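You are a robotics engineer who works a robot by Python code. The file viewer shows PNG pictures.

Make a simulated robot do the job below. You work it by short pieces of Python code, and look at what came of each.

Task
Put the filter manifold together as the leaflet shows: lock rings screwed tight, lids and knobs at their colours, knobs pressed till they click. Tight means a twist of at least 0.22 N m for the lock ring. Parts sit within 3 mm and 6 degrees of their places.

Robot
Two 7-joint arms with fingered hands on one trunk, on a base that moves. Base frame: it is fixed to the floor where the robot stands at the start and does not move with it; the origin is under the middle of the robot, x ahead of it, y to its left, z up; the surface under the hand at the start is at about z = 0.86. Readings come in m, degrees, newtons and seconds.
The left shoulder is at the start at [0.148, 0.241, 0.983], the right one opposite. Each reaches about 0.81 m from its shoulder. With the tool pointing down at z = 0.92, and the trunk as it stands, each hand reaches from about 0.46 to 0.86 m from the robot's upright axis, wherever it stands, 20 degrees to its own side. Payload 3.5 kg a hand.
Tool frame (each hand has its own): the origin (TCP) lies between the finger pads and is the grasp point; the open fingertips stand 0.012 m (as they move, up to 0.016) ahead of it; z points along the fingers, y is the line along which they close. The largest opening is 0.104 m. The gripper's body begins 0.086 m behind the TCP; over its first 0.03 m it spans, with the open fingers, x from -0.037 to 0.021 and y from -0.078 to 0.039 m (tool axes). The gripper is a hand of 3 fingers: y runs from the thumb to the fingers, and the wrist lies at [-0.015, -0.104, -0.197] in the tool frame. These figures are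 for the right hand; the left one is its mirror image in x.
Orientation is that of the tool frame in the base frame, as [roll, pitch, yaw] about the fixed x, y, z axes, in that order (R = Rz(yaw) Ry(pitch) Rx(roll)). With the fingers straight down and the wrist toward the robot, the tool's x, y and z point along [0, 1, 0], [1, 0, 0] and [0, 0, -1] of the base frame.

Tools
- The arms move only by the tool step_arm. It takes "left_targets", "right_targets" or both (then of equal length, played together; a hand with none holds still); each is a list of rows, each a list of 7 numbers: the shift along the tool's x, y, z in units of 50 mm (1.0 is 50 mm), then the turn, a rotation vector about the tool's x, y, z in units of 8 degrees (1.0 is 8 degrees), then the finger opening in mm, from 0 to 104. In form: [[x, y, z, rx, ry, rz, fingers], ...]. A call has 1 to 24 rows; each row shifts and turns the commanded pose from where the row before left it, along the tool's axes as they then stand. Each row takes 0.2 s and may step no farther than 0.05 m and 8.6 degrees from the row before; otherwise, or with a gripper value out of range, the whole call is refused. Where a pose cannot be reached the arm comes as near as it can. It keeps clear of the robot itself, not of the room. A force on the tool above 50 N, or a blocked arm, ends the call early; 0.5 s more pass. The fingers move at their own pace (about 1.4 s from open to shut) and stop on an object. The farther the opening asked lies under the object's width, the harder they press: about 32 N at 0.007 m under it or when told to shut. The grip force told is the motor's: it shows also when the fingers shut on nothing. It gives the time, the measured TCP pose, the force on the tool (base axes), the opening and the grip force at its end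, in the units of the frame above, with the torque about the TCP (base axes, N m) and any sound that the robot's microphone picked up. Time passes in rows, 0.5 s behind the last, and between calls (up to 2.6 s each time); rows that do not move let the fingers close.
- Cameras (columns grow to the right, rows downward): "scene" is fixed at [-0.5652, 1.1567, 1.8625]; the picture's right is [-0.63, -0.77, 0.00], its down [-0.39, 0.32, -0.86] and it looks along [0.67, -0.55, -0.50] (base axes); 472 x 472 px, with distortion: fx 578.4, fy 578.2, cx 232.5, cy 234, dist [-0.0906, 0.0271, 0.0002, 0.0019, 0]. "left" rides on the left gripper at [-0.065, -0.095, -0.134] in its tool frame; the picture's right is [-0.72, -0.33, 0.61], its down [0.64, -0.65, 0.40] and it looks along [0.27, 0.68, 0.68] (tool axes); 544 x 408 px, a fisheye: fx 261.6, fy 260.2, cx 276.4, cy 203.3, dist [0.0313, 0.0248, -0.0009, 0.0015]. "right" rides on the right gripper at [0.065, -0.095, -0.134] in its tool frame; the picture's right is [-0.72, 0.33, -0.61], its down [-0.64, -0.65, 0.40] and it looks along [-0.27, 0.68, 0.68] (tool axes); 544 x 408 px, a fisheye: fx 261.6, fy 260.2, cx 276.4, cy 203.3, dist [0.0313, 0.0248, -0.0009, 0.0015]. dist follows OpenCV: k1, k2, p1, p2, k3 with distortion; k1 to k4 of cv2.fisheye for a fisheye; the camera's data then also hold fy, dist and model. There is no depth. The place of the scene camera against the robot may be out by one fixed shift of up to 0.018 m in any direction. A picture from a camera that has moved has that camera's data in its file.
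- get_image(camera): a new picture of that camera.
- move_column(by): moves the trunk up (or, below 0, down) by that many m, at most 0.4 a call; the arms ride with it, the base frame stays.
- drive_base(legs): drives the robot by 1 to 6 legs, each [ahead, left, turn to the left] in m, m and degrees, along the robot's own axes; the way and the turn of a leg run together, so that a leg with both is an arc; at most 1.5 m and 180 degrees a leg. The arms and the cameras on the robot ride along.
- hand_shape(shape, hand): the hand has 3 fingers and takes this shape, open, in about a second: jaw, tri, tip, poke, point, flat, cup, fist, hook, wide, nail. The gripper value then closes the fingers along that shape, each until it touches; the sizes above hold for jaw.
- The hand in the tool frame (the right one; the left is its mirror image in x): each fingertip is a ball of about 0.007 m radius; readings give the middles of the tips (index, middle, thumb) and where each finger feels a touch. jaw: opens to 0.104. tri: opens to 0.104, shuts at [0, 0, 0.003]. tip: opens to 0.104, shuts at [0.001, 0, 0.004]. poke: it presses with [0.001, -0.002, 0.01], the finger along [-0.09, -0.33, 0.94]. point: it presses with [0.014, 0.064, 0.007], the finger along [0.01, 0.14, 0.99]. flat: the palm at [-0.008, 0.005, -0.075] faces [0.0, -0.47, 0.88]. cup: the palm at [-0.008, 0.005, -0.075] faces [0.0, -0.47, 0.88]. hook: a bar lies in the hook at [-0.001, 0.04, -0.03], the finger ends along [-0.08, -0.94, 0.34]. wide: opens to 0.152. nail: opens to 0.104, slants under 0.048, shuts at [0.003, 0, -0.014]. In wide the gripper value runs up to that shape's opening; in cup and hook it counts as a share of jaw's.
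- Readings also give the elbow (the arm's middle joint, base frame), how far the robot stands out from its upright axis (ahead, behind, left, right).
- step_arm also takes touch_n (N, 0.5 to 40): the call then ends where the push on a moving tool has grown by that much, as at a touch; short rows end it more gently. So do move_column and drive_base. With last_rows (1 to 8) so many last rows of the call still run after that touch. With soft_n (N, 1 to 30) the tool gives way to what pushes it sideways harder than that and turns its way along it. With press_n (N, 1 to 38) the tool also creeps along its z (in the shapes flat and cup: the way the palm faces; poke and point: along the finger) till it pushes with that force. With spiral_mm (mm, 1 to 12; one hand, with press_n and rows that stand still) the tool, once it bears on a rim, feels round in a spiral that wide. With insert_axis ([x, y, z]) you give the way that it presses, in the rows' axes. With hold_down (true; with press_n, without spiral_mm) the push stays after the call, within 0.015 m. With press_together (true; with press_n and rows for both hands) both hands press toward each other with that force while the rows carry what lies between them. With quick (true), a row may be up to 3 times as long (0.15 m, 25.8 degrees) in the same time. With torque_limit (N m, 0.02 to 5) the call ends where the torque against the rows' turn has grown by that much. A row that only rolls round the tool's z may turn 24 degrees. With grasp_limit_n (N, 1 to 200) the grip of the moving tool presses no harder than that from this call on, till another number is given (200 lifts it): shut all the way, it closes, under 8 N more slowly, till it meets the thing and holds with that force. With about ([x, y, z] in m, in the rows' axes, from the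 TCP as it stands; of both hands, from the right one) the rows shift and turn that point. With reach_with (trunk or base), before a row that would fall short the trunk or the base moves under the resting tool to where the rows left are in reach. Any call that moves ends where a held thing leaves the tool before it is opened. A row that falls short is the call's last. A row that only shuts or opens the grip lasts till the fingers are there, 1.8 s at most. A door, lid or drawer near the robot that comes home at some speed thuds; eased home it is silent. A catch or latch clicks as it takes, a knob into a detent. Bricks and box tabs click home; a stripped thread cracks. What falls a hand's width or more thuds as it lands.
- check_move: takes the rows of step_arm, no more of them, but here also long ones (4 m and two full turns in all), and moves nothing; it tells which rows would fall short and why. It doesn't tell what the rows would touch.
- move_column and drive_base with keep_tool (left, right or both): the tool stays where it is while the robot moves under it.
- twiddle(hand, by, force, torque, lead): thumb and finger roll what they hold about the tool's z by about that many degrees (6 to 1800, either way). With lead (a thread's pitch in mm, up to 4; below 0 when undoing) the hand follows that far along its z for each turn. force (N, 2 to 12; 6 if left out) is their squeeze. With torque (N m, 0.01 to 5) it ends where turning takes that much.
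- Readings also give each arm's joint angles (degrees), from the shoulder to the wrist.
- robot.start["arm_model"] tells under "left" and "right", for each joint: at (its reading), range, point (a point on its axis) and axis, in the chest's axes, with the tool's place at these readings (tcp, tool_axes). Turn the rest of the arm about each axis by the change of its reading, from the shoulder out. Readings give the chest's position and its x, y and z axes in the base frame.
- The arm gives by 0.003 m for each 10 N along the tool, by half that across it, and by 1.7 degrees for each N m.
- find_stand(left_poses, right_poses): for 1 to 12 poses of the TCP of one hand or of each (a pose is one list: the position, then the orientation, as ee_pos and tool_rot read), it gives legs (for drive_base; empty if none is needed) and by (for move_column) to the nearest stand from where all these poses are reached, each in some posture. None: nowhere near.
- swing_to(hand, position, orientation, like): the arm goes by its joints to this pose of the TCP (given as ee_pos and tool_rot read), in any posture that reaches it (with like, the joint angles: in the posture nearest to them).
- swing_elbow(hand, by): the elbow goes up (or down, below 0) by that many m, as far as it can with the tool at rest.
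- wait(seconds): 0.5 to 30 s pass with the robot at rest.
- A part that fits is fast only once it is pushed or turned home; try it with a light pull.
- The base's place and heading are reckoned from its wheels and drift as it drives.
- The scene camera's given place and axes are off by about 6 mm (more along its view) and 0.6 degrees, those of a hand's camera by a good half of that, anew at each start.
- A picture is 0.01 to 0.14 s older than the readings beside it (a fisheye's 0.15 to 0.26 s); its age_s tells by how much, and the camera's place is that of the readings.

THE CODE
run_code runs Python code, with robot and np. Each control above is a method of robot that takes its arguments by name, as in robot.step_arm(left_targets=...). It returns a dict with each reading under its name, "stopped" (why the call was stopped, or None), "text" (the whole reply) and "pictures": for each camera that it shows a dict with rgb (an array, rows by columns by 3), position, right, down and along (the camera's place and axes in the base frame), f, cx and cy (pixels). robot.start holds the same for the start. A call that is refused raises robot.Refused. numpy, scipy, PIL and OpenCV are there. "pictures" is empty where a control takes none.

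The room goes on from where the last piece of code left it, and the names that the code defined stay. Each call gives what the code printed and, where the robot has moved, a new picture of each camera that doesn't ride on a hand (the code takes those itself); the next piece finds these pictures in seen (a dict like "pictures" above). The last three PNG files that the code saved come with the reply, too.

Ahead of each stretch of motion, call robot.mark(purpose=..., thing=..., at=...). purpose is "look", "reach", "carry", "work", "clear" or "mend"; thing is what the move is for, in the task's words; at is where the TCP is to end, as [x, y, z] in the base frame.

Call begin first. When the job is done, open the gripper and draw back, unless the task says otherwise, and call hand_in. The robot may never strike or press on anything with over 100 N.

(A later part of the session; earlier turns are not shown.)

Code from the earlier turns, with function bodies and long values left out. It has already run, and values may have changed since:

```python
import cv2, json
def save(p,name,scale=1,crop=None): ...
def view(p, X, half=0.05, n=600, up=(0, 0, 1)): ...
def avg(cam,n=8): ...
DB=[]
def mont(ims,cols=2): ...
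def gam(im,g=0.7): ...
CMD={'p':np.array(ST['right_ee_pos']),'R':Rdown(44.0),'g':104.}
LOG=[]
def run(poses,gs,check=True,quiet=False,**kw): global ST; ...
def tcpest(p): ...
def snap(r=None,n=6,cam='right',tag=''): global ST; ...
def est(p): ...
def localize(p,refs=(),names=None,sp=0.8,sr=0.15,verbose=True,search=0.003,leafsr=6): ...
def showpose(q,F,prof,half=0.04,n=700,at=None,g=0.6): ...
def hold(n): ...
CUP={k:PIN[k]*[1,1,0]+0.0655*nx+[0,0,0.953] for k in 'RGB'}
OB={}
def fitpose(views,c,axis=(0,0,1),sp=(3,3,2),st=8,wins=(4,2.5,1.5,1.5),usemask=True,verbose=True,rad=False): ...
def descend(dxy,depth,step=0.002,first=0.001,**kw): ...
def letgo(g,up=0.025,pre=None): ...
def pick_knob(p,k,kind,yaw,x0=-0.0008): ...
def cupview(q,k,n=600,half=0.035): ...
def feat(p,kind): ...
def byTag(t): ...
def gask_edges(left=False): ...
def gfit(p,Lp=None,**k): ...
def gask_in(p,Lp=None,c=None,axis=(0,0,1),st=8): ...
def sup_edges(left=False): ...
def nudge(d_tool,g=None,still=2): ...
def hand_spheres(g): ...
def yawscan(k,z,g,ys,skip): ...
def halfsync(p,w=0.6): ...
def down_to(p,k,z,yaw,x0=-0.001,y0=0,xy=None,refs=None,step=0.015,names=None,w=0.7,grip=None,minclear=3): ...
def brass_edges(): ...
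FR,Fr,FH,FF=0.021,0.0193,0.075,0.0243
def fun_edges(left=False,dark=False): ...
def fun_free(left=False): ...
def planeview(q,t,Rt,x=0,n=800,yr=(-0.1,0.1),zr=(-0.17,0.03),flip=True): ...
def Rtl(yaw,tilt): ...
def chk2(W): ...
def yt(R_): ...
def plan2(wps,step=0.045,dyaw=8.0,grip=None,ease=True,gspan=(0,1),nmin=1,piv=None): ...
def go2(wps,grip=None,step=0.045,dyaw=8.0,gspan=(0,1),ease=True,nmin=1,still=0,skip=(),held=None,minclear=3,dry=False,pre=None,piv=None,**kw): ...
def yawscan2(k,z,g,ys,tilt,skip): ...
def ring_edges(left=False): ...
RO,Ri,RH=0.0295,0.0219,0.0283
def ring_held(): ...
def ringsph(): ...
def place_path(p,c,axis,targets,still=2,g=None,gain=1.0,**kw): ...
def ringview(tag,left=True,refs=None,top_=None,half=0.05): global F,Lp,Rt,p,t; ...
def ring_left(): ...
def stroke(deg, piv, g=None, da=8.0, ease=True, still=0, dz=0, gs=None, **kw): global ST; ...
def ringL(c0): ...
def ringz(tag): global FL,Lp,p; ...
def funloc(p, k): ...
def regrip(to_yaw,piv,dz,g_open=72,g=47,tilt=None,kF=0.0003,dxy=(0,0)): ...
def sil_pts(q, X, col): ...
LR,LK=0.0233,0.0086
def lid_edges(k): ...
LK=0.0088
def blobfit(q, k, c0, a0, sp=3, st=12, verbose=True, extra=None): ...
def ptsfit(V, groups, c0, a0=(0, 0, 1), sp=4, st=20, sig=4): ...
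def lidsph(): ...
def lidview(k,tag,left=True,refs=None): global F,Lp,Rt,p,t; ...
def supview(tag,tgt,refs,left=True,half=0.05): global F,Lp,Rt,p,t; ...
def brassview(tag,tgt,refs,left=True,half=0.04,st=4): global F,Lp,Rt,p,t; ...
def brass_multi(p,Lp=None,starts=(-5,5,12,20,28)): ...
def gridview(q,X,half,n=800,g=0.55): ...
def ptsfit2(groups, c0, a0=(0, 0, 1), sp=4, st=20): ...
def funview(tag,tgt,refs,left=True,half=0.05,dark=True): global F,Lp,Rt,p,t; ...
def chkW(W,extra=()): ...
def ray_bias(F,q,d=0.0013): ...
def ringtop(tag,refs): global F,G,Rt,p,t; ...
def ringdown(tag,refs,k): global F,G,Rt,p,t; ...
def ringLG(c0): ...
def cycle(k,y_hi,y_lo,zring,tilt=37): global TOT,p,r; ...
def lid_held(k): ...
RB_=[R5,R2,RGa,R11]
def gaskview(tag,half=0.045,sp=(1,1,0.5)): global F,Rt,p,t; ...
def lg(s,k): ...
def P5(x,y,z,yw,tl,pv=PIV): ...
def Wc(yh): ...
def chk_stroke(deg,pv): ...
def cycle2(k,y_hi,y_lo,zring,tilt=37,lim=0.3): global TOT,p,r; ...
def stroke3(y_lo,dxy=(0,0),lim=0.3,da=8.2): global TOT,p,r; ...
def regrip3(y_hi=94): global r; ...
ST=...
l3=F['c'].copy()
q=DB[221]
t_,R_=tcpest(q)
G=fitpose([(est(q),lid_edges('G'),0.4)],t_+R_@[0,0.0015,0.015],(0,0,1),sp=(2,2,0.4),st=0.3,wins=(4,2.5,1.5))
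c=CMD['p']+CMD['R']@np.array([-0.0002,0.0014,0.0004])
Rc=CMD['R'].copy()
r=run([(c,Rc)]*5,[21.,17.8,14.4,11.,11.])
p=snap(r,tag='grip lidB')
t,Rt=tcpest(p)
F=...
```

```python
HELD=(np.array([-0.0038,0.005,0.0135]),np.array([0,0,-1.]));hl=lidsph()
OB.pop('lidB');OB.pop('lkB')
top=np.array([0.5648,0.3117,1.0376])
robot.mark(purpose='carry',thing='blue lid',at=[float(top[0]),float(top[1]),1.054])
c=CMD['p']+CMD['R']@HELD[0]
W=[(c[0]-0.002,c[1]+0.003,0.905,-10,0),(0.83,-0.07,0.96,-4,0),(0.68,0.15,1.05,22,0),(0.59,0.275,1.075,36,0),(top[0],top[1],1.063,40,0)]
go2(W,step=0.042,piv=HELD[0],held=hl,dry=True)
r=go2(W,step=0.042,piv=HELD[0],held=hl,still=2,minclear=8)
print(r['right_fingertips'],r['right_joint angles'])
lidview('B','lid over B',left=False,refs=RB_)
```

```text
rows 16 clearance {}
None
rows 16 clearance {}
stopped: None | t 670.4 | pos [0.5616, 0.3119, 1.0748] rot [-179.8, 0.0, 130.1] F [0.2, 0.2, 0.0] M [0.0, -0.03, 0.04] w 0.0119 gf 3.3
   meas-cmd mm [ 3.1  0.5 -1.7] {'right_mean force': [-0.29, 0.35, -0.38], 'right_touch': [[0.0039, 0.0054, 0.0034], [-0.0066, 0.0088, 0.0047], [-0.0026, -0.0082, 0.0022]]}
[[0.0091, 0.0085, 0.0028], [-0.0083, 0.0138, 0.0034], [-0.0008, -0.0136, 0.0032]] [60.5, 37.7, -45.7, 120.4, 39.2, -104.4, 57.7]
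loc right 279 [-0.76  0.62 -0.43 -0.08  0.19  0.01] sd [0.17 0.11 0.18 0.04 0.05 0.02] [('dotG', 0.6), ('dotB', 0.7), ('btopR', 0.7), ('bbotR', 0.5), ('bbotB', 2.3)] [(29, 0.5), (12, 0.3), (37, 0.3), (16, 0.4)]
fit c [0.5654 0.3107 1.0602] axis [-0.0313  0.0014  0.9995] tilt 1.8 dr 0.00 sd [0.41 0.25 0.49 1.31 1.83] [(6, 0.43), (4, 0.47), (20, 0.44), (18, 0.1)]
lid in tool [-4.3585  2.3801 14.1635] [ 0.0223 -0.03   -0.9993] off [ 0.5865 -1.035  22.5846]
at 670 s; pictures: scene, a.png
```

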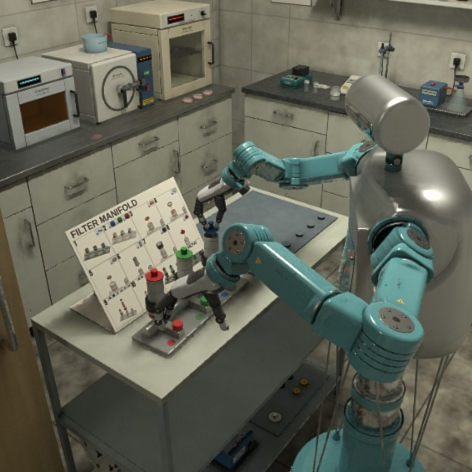

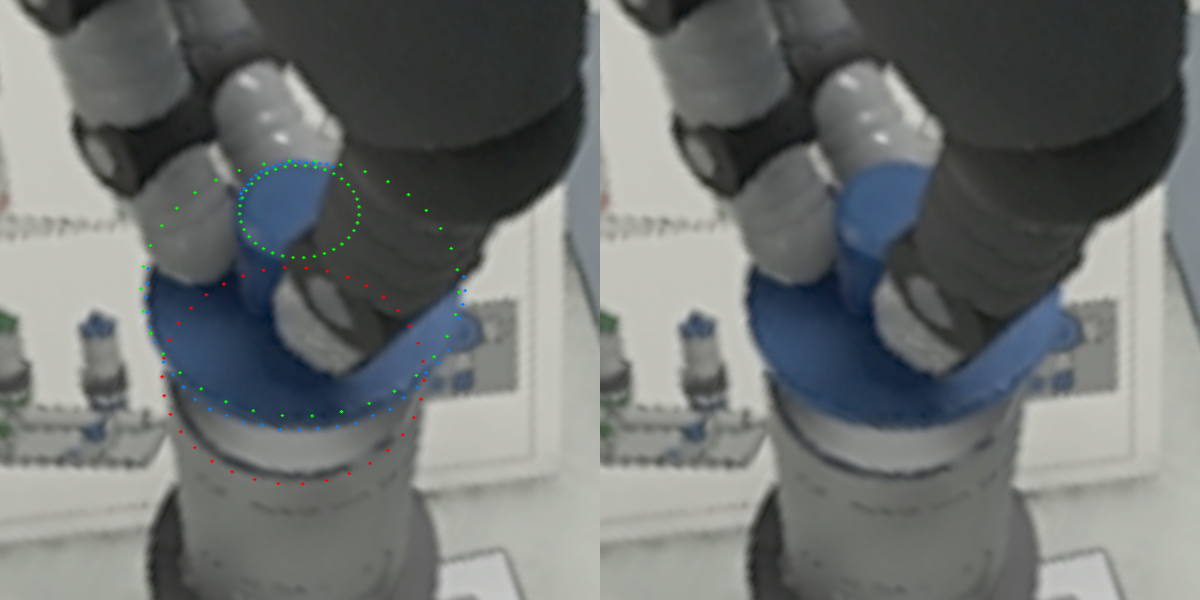

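```python
HELD=(np.array([-0.004,0.0012,0.0142]),np.array([0,0,-1.]))
F=fitpose([(est(p),lid_held('B'),0.35)],t+Rt@HELD[0],Rt@HELD[1],sp=(1.2,1.2,1.2),st=3,wins=(3,2,1.5,1.2),usemask=False)
print('lid in tool',(F['c']-t)@Rt*1000,F['R'][:,2]@Rt,'off',(F['c']-top)*1000)
G=fitpose([(est(p),[('c',Fr,0,0,50,'lum',1),('s',FR,-0.04,-0.004,1,'any'),('s',FR,-0.04,-0.004,-1,'any')],0.35)],top,sp=(1.5,1.5,0.3),st=0.2,wins=(2.5,1.5,1.2),usemask=False)
print((G['c']-top)*1000)
a=showpose(est(p),F,[(LR,0),(LK-0.0006,0.0158)],0.04,700,at=F['c']-[0,0,0.005]);b=showpose(est(p),G,[(FR,0),(Fr,0)],0.04,700,at=F['c']-[0,0,0.005])
save(mont([a,b]),'a.png')
for i in (222,223,224,225):
    q=DB[i];t_,R_=tcpest(q);G_=fitpose([(est(q),lid_held('G'),0.35)],t_+R_@[-0.002,0.003,0.0145],(0,0,1),sp=(1.2,1.2,1.2),st=3,wins=(3,2,1.5,1.2),usemask=False,verbose=False);print(q['tag'],(G_['c']-t_)@R_*1000,G_['c'])
```

```text
fit c [0.5639 0.31   1.0617] axis [-0.0302  0.0416  0.9987] tilt 2.9 dr 0.00 sd [0.43 0.14 0.48 0.93 2.06] [(7, 0.19), (3, 0.12), (20, 0.25), (18, 0.13)]
lid in tool [-3.9133  0.7963 12.6603] [ 0.0523 -0.0032 -0.9986] off [-0.9027 -1.7093 24.0991]
fit c [0.5652 0.3111 1.0378] axis [ 0.0016 -0.001   1.    ] tilt 0.1 dr 0.00 sd [0.21 0.1  0.29 0.18 0.2 ] [(15, 0.1), (25, 0.11), (25, 0.38)]
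[ 0.3865 -0.5607  0.2098]
grip lidG b [-1.9999  3.7187 14.5938] [ 0.8646 -0.0285  0.8777]
lid over G [-2.1922  3.0162 14.1979] [0.5272 0.4257 1.0633]
lid near G [-2.0688  2.8416 13.9391] [0.5273 0.4323 1.0534]
lid on G [-2.3354  2.5975 13.4756] [0.5272 0.4315 1.0426]
at 670 s; pictures: a.png
```

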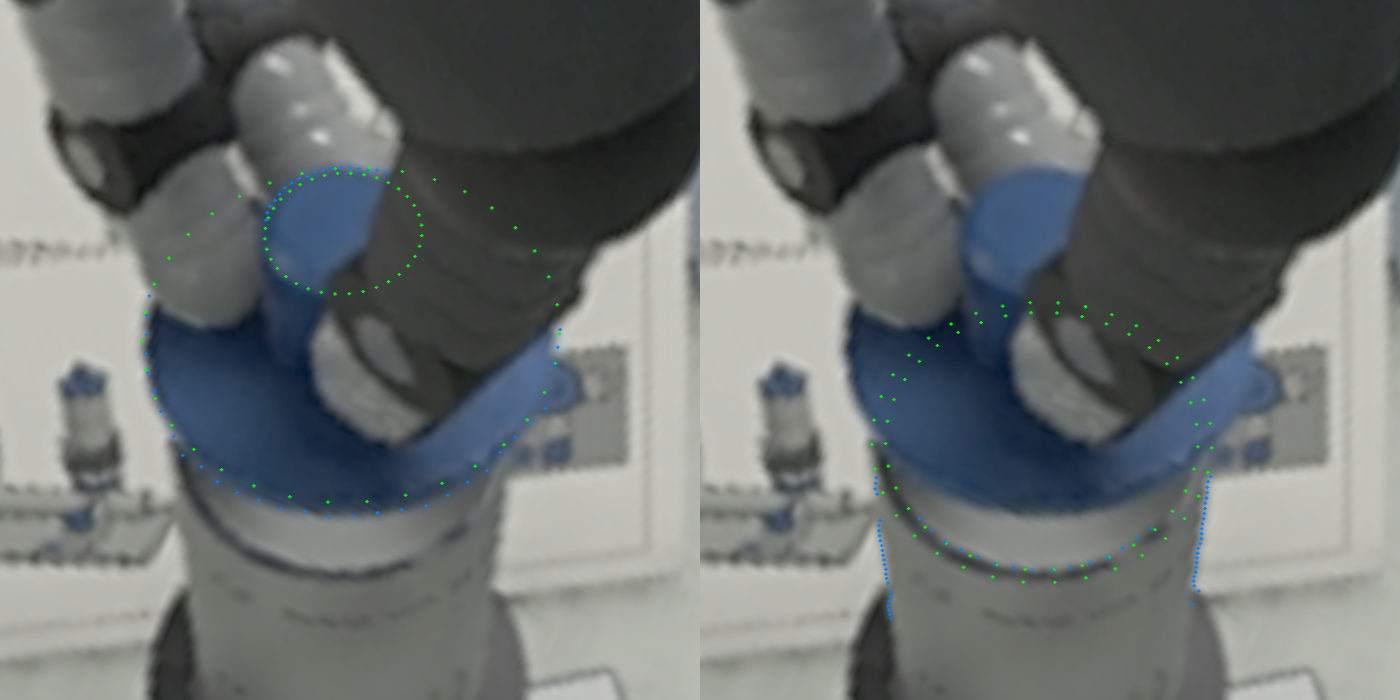

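```python
HELD=(np.array([-0.0043,0.0013,0.0135]),np.array([0.03,-0.01,-1.]))
top=np.array([0.5650,0.3114,1.0376])
mc=np.array(ST['right_ee_pos'])-CMD['p']
c=CMD['p']+0.3*mc+[0.0003,0.0008,0];Rc=CMD['R'].copy()
r=run([(c+[0,0,z],Rc) for z in (-0.003,-0.006,-0.0075,-0.0075,-0.0075)],[CMD['g']]*5)
print(r['right_fingertips'])
p=snap(r,tag='lid near B');localize(p,RB_);t,Rt=tcpest(p)
E=[('c',LR,0,265,30,'blue'),('c',LR,-0.0025,-10,55,'blue'),('c',LK-0.0004,0.0163,200,55,'blue')]
F=fitpose([(est(p),E,0.35)],t+Rt@HELD[0],Rt@HELD[1],sp=(0.8,0.8,0.6),st=2,wins=(3,2,1.5,1.2),usemask=False)
G=fitpose([(est(p),[('s',FR,-0.045,-0.008,1,'any'),('s',FR,-0.045,-0.008,-1,'any')],0.35)],top,sp=(0.7,0.7,0.3),st=0.1,wins=(2.5,1.5,1.2),usemask=False)
print('lid in tool',(F['c']-t)@Rt*1000,F['R'][:,2]@Rt,'off',(F['c']-top)*1000,'funnel',(G['c']-top)*1000)
a=showpose(est(p),F,[(LR,0),(LK-0.0006,0.0158)],0.04,700,at=F['c']-[0,0,0.005]);b=showpose(est(p),G,[(FR,0)],0.04,700,at=F['c']-[0,0,0.005])
save(mont([a,b]),'a.png')
```

```text
stopped: None | t 671.9 | pos [0.5608, 0.3114, 1.0687] rot [-179.8, 0.0, 130.1] F [-0.2, 0.1, -0.4] M [-0.02, -0.02, 0.01] w 0.0103 gf 4.0
   meas-cmd mm [ 1.1 -0.9  0.2] {'right_mean force': [0.31, -0.08, -0.3], 'right_touch': [[0.0037, 0.0048, 0.0023], [-0.0075, 0.0092, 0.0042], [-0.0025, -0.0079, 0.0031]]}
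[[0.0076, 0.0092, 0.0039], [-0.0089, 0.0139, 0.0038], [-0.0008, -0.0136, 0.0032]]
loc right 280 [-0.45  1.09  0.74 -0.1   0.17 -0.1 ] sd [0.2  0.1  0.18 0.04 0.05 0.03] [('dotG', 0.3), ('dotB', 0.7), ('btopR', 0.5), ('bbotR', 0.8), ('btopG', 1.7)] [(29, 0.5), (12, 0.2), (36, 0.2), (15, 0.5)]
fit c [0.5638 0.3096 1.0561] axis [-0.0251  0.0564  0.9981] tilt 3.5 dr 0.00 sd [0.36 0.16 0.4  0.97 1.66] [(7, 0.25), (18, 0.24), (18, 0.11)]
fit c [0.5635 0.3114 1.0376] axis [ 0.0003 -0.0003  1.    ] tilt 0.0 dr 0.00 sd [0.39 0.09 0.3  0.1  0.1 ] [(21, 0.1), (26, 0.24)]
lid in tool [-4.4382  0.8316 13.3113] [ 0.0599  0.0102 -0.9982] off [-1.232  -1.8285 18.5197] funnel [-1.5279 -0.0205 -0.    ]
at 672 s; pictures: scene, a.png
```

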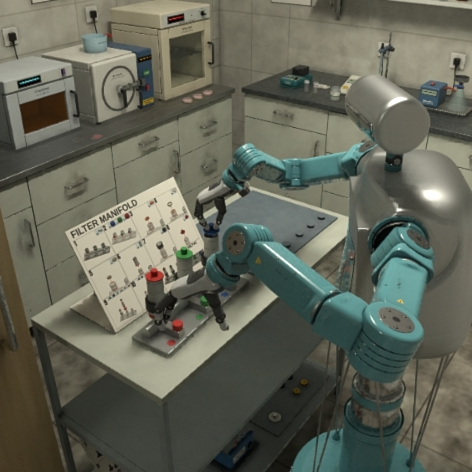

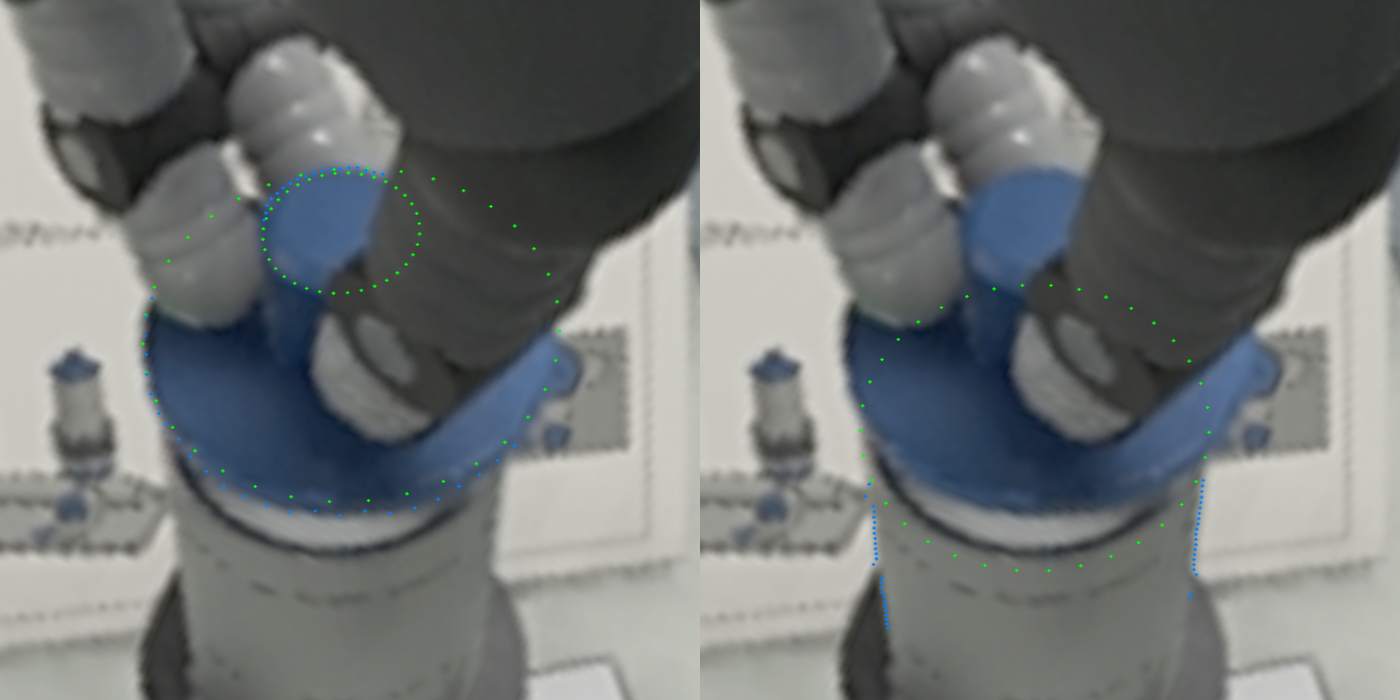

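```python
ax=F['R'][:,2]*0.8+np.array([0,0,0.2]);ax/=np.linalg.norm(ax)
cc=F['c']+[0.0003,0.0001,-0.0003]
r=place_path(p,cc,ax,[(top+[0,0,0.0165],0.6),(top+[0,0,0.0145],1)],still=2)
print(r['right_fingertips'])
def lidv2(tag):
    global p,t,Rt,F,G
    p=snap(ST,tag=tag);localize(p,RB_);t,Rt=tcpest(p)
    F=fitpose([(est(p),E,0.35)],t+Rt@HELD[0],Rt@HELD[1],sp=(0.8,0.8,0.6),st=2,wins=(3,2,1.5,1.2),usemask=False)
    G=fitpose([(est(p),[('s',FR,-0.045,-0.008,1,'any'),('s',FR,-0.045,-0.008,-1,'any')],0.35)],top,sp=(0.25,0.7,0.3),st=0.1,wins=(2.5,1.5,1.2),usemask=False)
    print('lid in tool',(F['c']-t)@Rt*1000,F['R'][:,2]@Rt,'off',(F['c']-top)*1000,'funnel',(G['c']-top)*1000)
    a=showpose(est(p),F,[(LR,0),(LK-0.0006,0.0158)],0.04,700,at=F['c']-[0,0,0.005]);b=showpose(est(p),G,[(FR,0)],0.04,700,at=F['c']-[0,0,0.005])
    save(mont([a,b]),'a.png')
HELD=(np.array([-0.0044,0.001,0.0135]),np.array([0.045,0.0,-1.]))
lidv2('lid near B2')
```

```text
stopped: None | t 673.2 | pos [0.561, 0.3131, 1.0645] rot [179.5, -2.8, 130.0] F [0.6, -0.4, 0.7] M [0.01, 0.0, -0.02] w 0.0103 gf 2.5
   meas-cmd mm [ 0.  -0.4 -0.5] {'right_mean force': [0.22, 0.12, -0.57], 'right_touch': [None, [-0.0078, 0.0084, 0.0037], [-0.0021, -0.0085, 0.0031]]}
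[[0.009, 0.0095, 0.0034], [-0.0089, 0.0139, 0.0038], [-0.0006, -0.0136, 0.0028]]
loc right 281 [-0.88  0.3  -0.08 -0.1  -0.09  0.03] sd [0.18 0.09 0.17 0.04 0.05 0.03] [('dotG', 0.7), ('dotB', 0.5), ('btopR', 0.6), ('bbotR', 0.7), ('btopG', 1.7), ('bbotG', 1.1)] [(26, 0.4), (11, 0.1), (34, 0.3), (15, 0.4)]
fit c [0.5632 0.311  1.0512] axis [-0.0117  0.0088  0.9999] tilt 0.8 dr 0.00 sd [0.36 0.19 0.42 1.1  1.69] [(7, 0.26), (16, 0.24), (18, 0.21)]
fit c [0.5648 0.3111 1.0376] axis [ 0.0003 -0.0002  1.    ] tilt 0.0 dr 0.00 sd [0.24 0.11 0.3  0.1  0.1 ] [(21, 0.08), (24, 0.46)]
lid in tool [-4.4152  0.6621 13.0477] [ 0.0609  0.0055 -0.9981] off [-1.8427 -0.4152 13.5893] funnel [-0.1988 -0.2767 -0.0001]
at 673 s; pictures: scene, a.png
```

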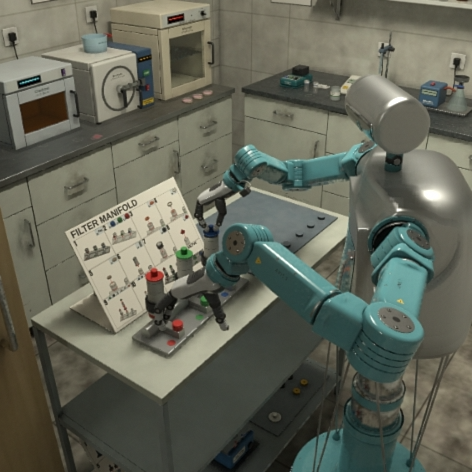

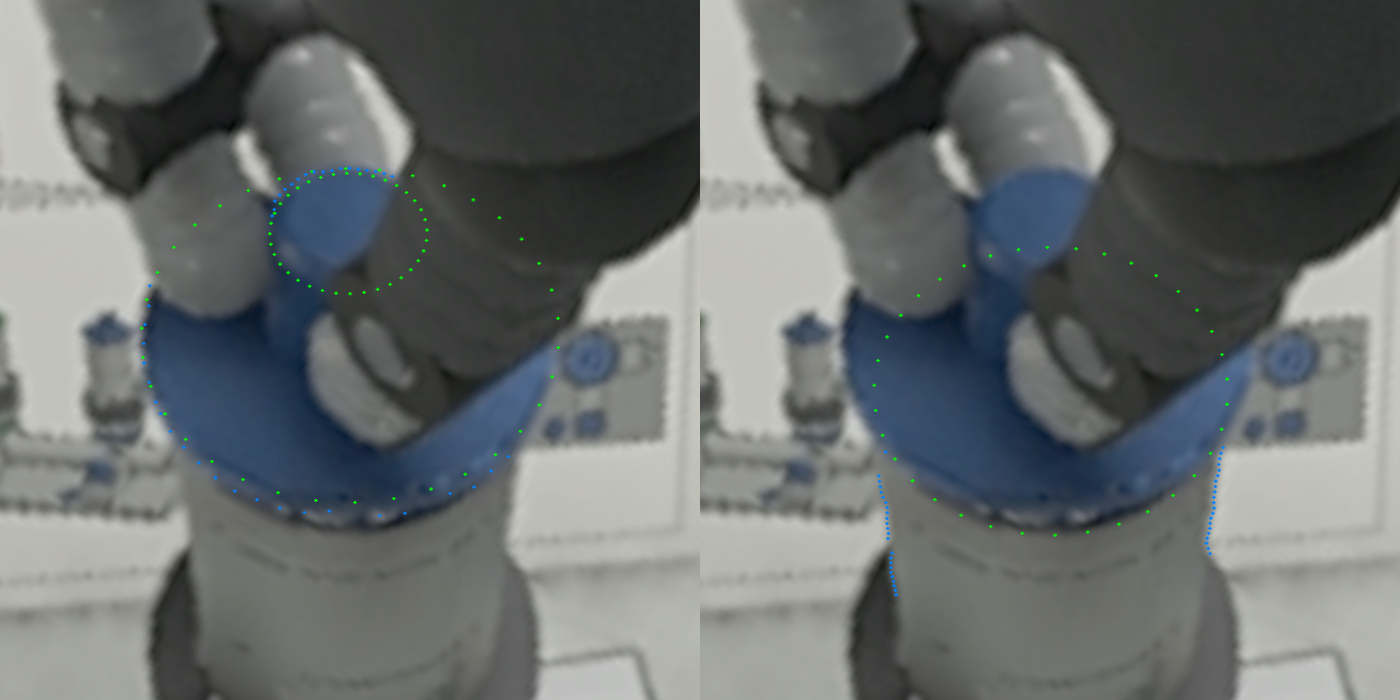

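```python
r=descend((0.0012,0.0001),0.019,step=0.0018,first=0.0004,touch_n=7)
print(r.get('heard'),r['right_fingertips'])
lidv2('lid on B')
```

```text
stopped: stopped in row 12 (right hand): the force on the tool changed by as much as was asked; the commanded pose now lies on the row's line, as far along as the tool got | t 676.0 | pos [0.5618, 0.3135, 1.0529] rot [179.0, -2.8, 130.2] F [-0.7, -0.1, 0.8] M [-0.03, -0.06, -0.01] w 0.0117 gf 5.5
   meas-cmd mm [-0.4 -0.1  6.9] {'right_touch': [[0.0026, 0.005, 0.0032], [-0.0082, 0.0085, 0.0036], [-0.0003, -0.0091, 0.003]], 'stopped in row 12 (right hand)': "the force on the tool changed by as much as was asked; the commanded pose now lies on the row's line, as far along as the tool got"}
sunk 11.6
None [[0.0081, 0.0089, 0.003], [-0.0089, 0.0139, 0.0038], [-0.0006, -0.0136, 0.0028]]
loc right 282 [-0.27  1.26 -0.04 -0.1   0.01 -0.07] sd [0.17 0.09 0.18 0.04 0.05 0.03] [('dotG', 0.6), ('dotB', 0.7), ('btopR', 1.0), ('bbotR', 0.5), ('bbotG', 1.1)] [(25, 0.3), (11, 0.2), (34, 0.2), (12, 0.4)]
fit c [0.5656 0.3117 1.0399] axis [-0.0157 -0.008   0.9998] tilt 1.0 dr 0.00 sd [0.37 0.19 0.51 1.05 1.63] [(6, 0.1), (18, 0.12), (18, 0.44)]
fit c [0.5649 0.3109 1.0376] axis [ 0.0001 -0.0001  1.    ] tilt 0.0 dr 0.00 sd [0.24 0.1  0.3  0.1  0.1 ] [(24, 0.13), (13, 0.44)]
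lid in tool [-5.5765  0.956  12.6997] [ 0.0515 -0.001  -0.9987] off [0.6221 0.308  2.3309] funnel [-0.1094 -0.5454 -0.    ]
at 676 s; pictures: scene, a.png
```

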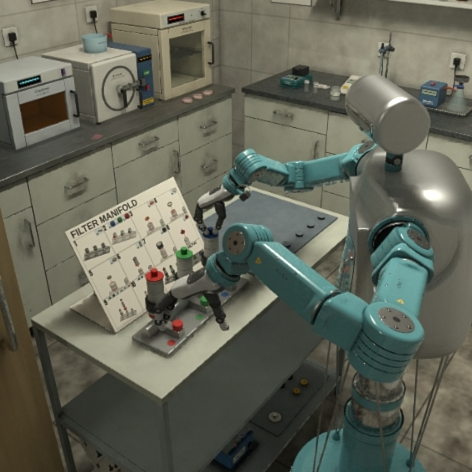

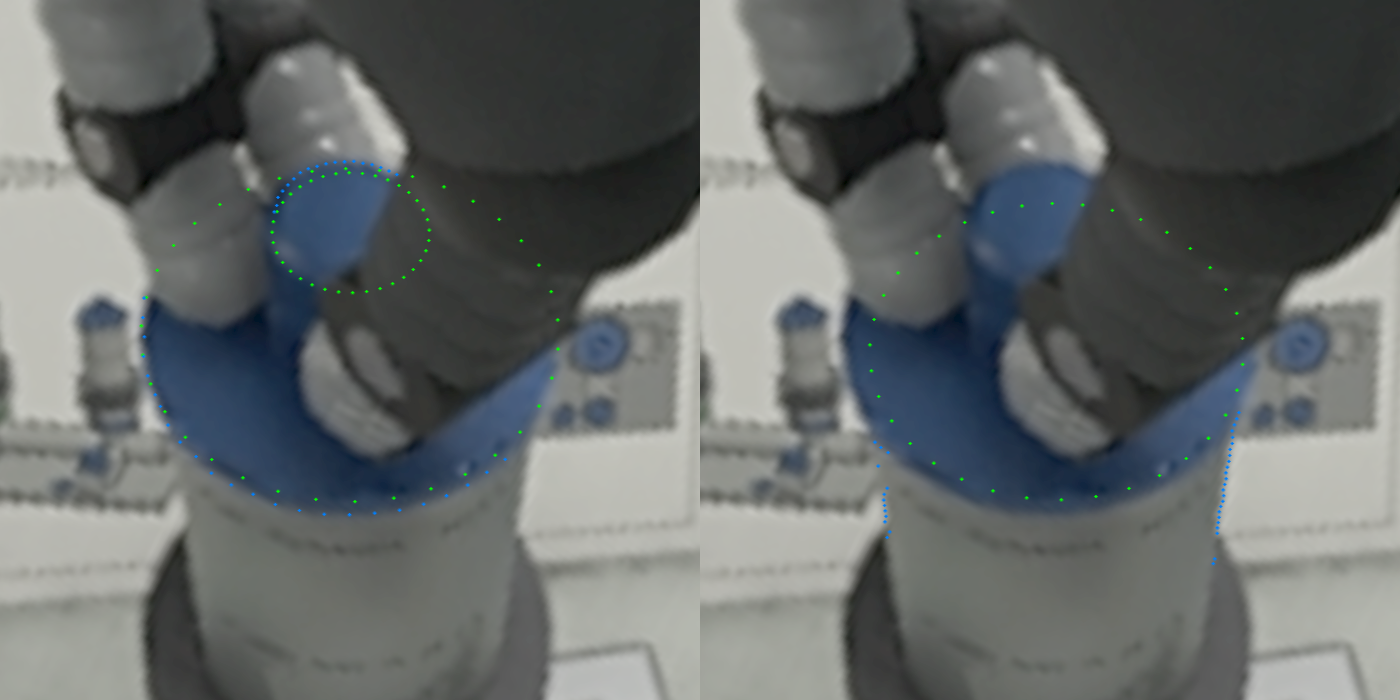

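```python
OB['funB'][4]=1.042;OB['lkB']=[0.5652,0.3117,0.01,1.04,1.059]
c=CMD['p'].copy();Rc=CMD['R'].copy()
END=(0.505,0.205,1.125,62,0)
robot.mark(purpose='clear',thing='blue lid',at=[float(x) for x in END[:3]])
zs=[0.0003,0.001,0.008,0.022,0.040];gs=[17.,25.,33.,35.,37.]
r=run([(c+[0,0,z],Rc) for z in zs],gs)
if not r['stopped']:
    r=go2([(0.548,0.285,1.118,46,1),END],grip=104,gspan=(0.1,1),still=3,minclear=8)
p=snap(r,tag='final',n=10);localize(p,RB_);pF=p
print(r['right_joint angles'],r['right_elbow'])
from PIL import Image
save(cv2.resize(p['rgb'].astype(np.uint8),None,fx=2.4,fy=2.4,interpolation=cv2.INTER_CUBIC),'a.png')
save(mont([gam(view(est(p),np.r_[CUP[k][:2],0.995],0.08,500),0.8) for k in 'RGB']),'b.png')
```

```text
stopped: None | t 678.3 | pos [0.5626, 0.3143, 1.0946] rot [179.1, -2.6, 130.0] F [0.3, -0.4, 0.0] M [0.02, 0.01, -0.03] w 0.037 gf 0.0
   meas-cmd mm [0.8 0.8 1.7] {}
rows 4 clearance {}
stopped: None | t 679.8 | pos [0.5036, 0.2044, 1.1244] rot [-179.7, 0.2, 152.0] F [0.3, 0.4, 0.3] M [0.01, -0.01, 0.0] w 0.0977 gf 0.0
   meas-cmd mm [-1.4 -0.6 -0.6] {'right_mean force': [-0.2, -0.37, 0.01]}
loc right 283 [ 0.93  0.97 -0.16 -0.07 -0.03  0.11] sd [0.26 0.17 0.31 0.04 0.05 0.03] [('dotG', 0.5), ('dotB', 0.9), ('btopR', 0.9), ('bbotR', 0.8), ('btopG', 0.9), ('bbotG', 0.7), ('btopB', 0.6), ('bbotB', 0.9)] [(16, 0.3), (9, 0.2), (26, 0.2), (9, 0.5)]
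[60.9, 62.7, -35.1, 142.6, 69.8, -93.7, 48.7] [0.5663, -0.1232, 1.1968]
at 680 s; pictures: scene, a.png, b.png
```

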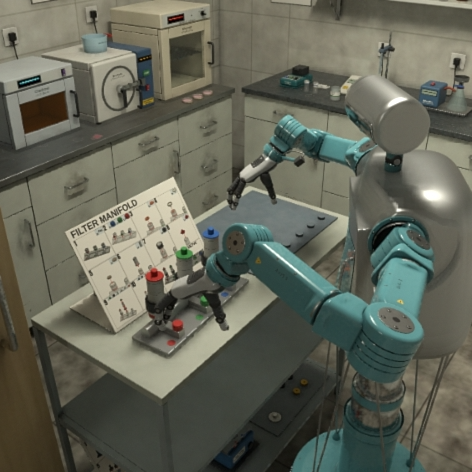

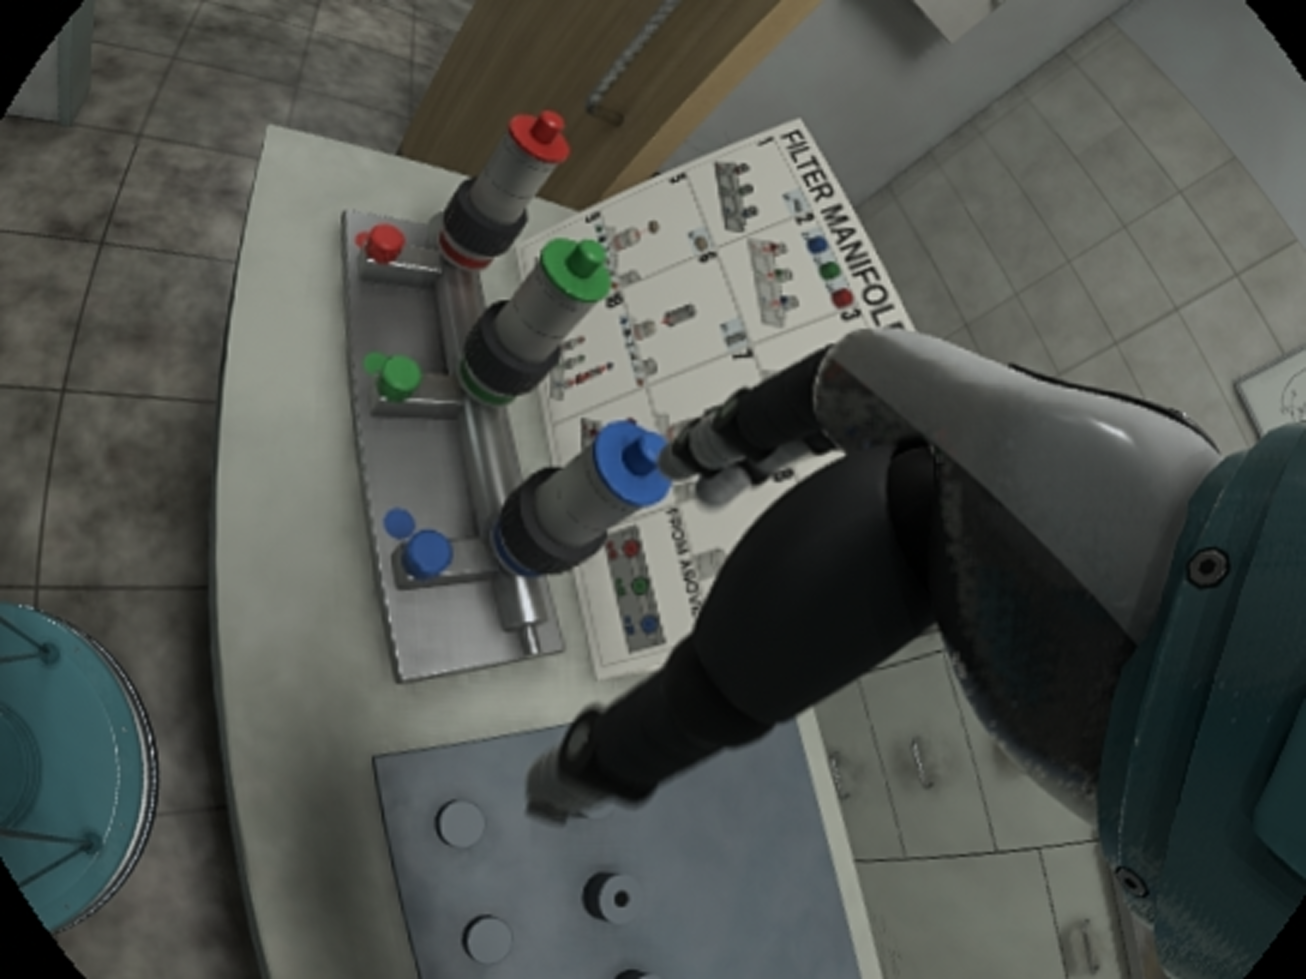

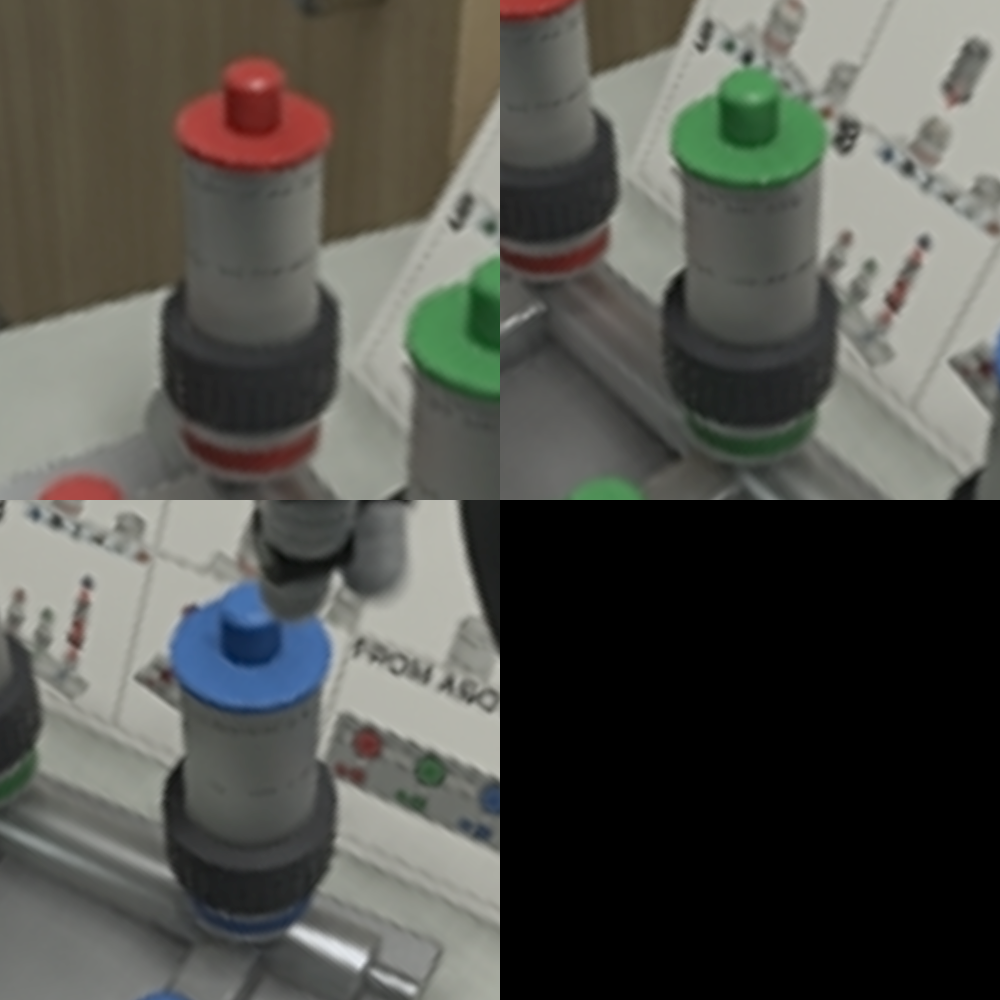

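```python
q=est(pF);ims=[]
for k in 'RGB':
    col={'R':'red','G':'green','B':'blue'}[k]
    ed=[('c',LR,0,250 if k=='B' else 180,30 if k=='B' else 100,col),('c',LR,-0.0025,0,80,col)]
    L_=fitpose([(q,ed,0.35)],np.r_[CUP[k][:2],1.0405],(0,0,1),sp=(1.5,1.5,1.5),st=3,wins=(3,2,1.5),usemask=False,verbose=False)
    R_=fitpose([(q,[('c',RO,-RH,0,70,'lum',-1),('s',RO,-0.024,-0.004,1,'lum',-1),('s',RO,-0.024,-0.004,-1,'lum',-1)],0.35)],np.r_[CUP[k][:2],0.9715],(0,0,1),sp=(0.7,0.7,2),st=1,wins=(3,2,1.5),usemask=False,verbose=False)
    print(k,'lid',((L_['c']-np.r_[CUP[k][:2],1.0405])*1000).round(1),'tilt %.1f'%np.degrees(np.arccos(L_['R'][2,2])),'| ring',((R_['c']-np.r_[CUP[k][:2],0.9715])*1000).round(1),'tilt %.1f'%np.degrees(np.arccos(R_['R'][2,2])))
    a=showpose(q,L_,[(LR,0)],0.075,450,at=np.r_[CUP[k][:2],0.995]);ims.append(a)
sc=avg('scene',8)['rgb'].astype(np.uint8)
save(cv2.resize(sc[170:380,110:350],None,fx=4.5,fy=4.5,interpolation=cv2.INTER_CUBIC),'a.png')
Lp=snap(cam='left',n=8)
save(cv2.resize(Lp['rgb'].astype(np.uint8),None,fx=2,fy=2,interpolation=cv2.INTER_CUBIC),'b.png')
print([ (lg(s,'clock'),lg(s,'heard')) for s in LOG if lg(s,'heard')])
```

```text
R lid [ 1.3  0.6 -0.1] tilt 0.8 | ring [ 0.1 -0.2 -0.2] tilt 0.0
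G lid [ 0.4  1.1 -0.3] tilt 1.7 | ring [-0.1 -0.3  0.2] tilt 0.3
B lid [ 0.5  0.1 -0.2] tilt 1.2 | ring [-0.1 -0.2  1.1] tilt 0.1
[('40.3', 'snap'), ('70.0', 'snap'), ('94.7', 'snap')]
at 683 s; pictures: a.png, b.png
```

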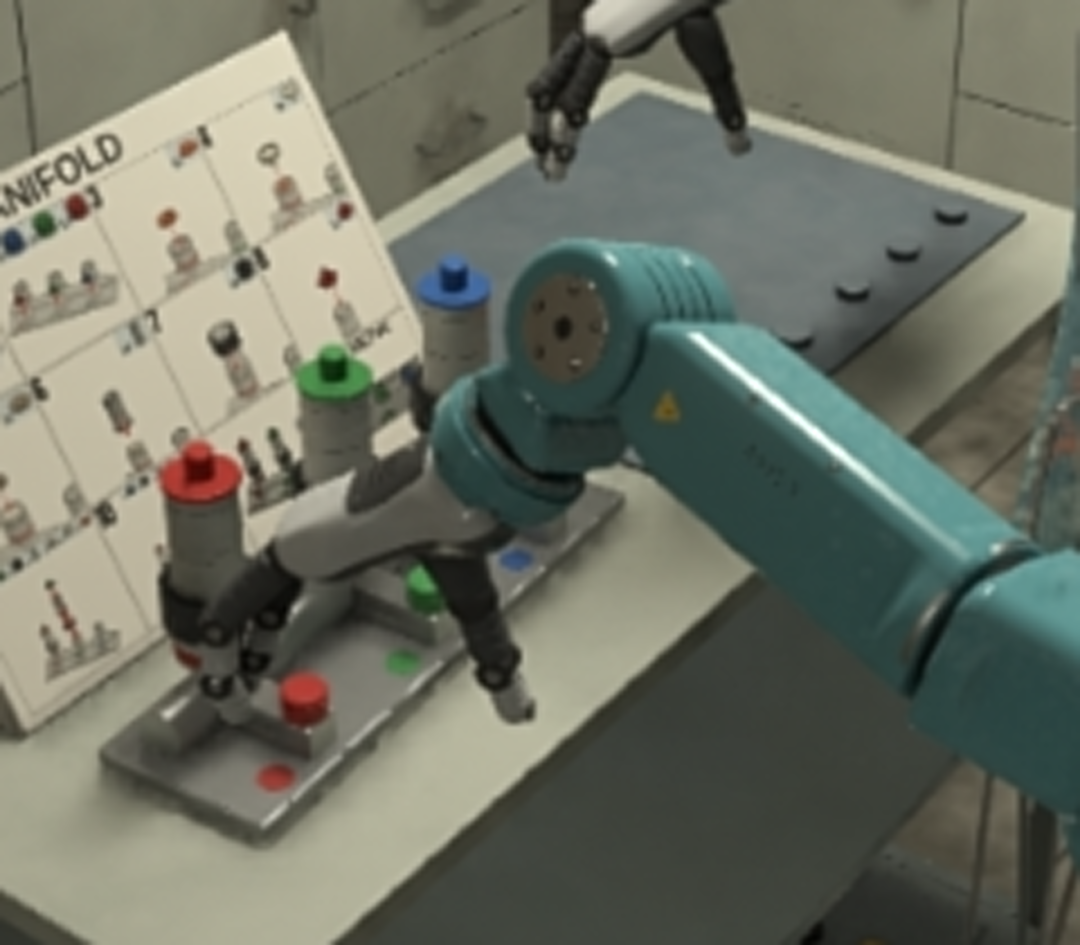

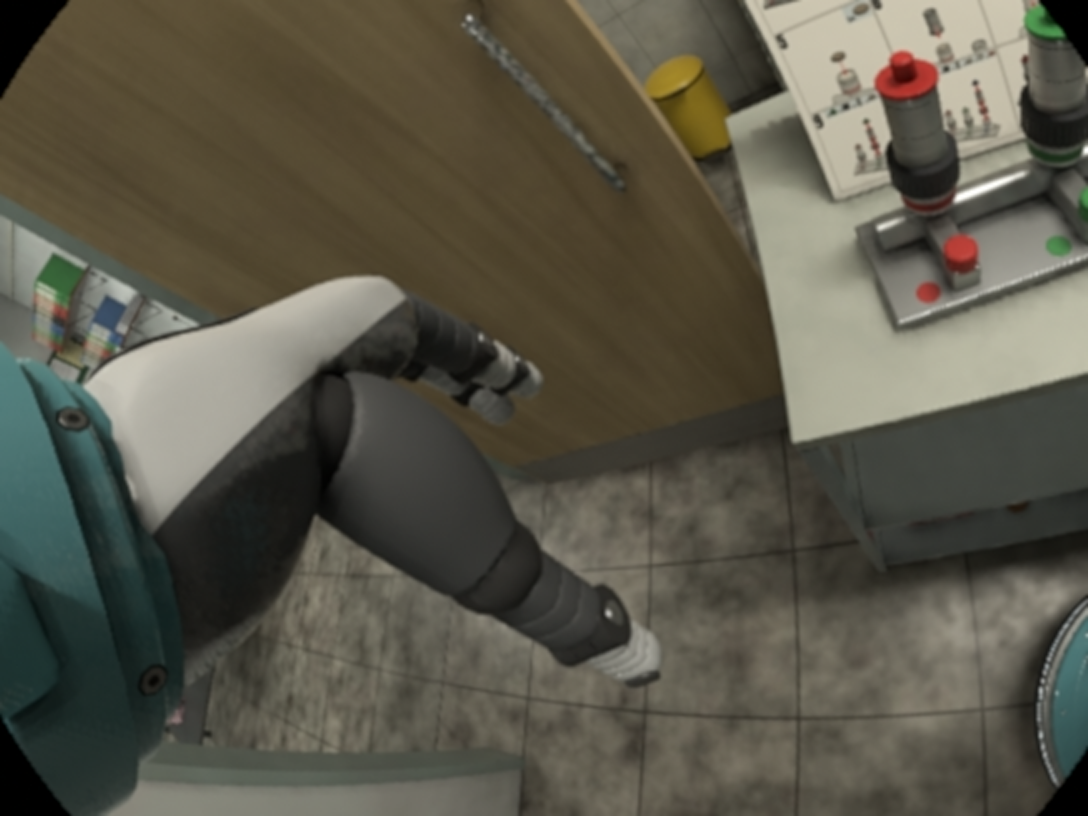

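Request:
hand_in()

```text
Handed in.
```

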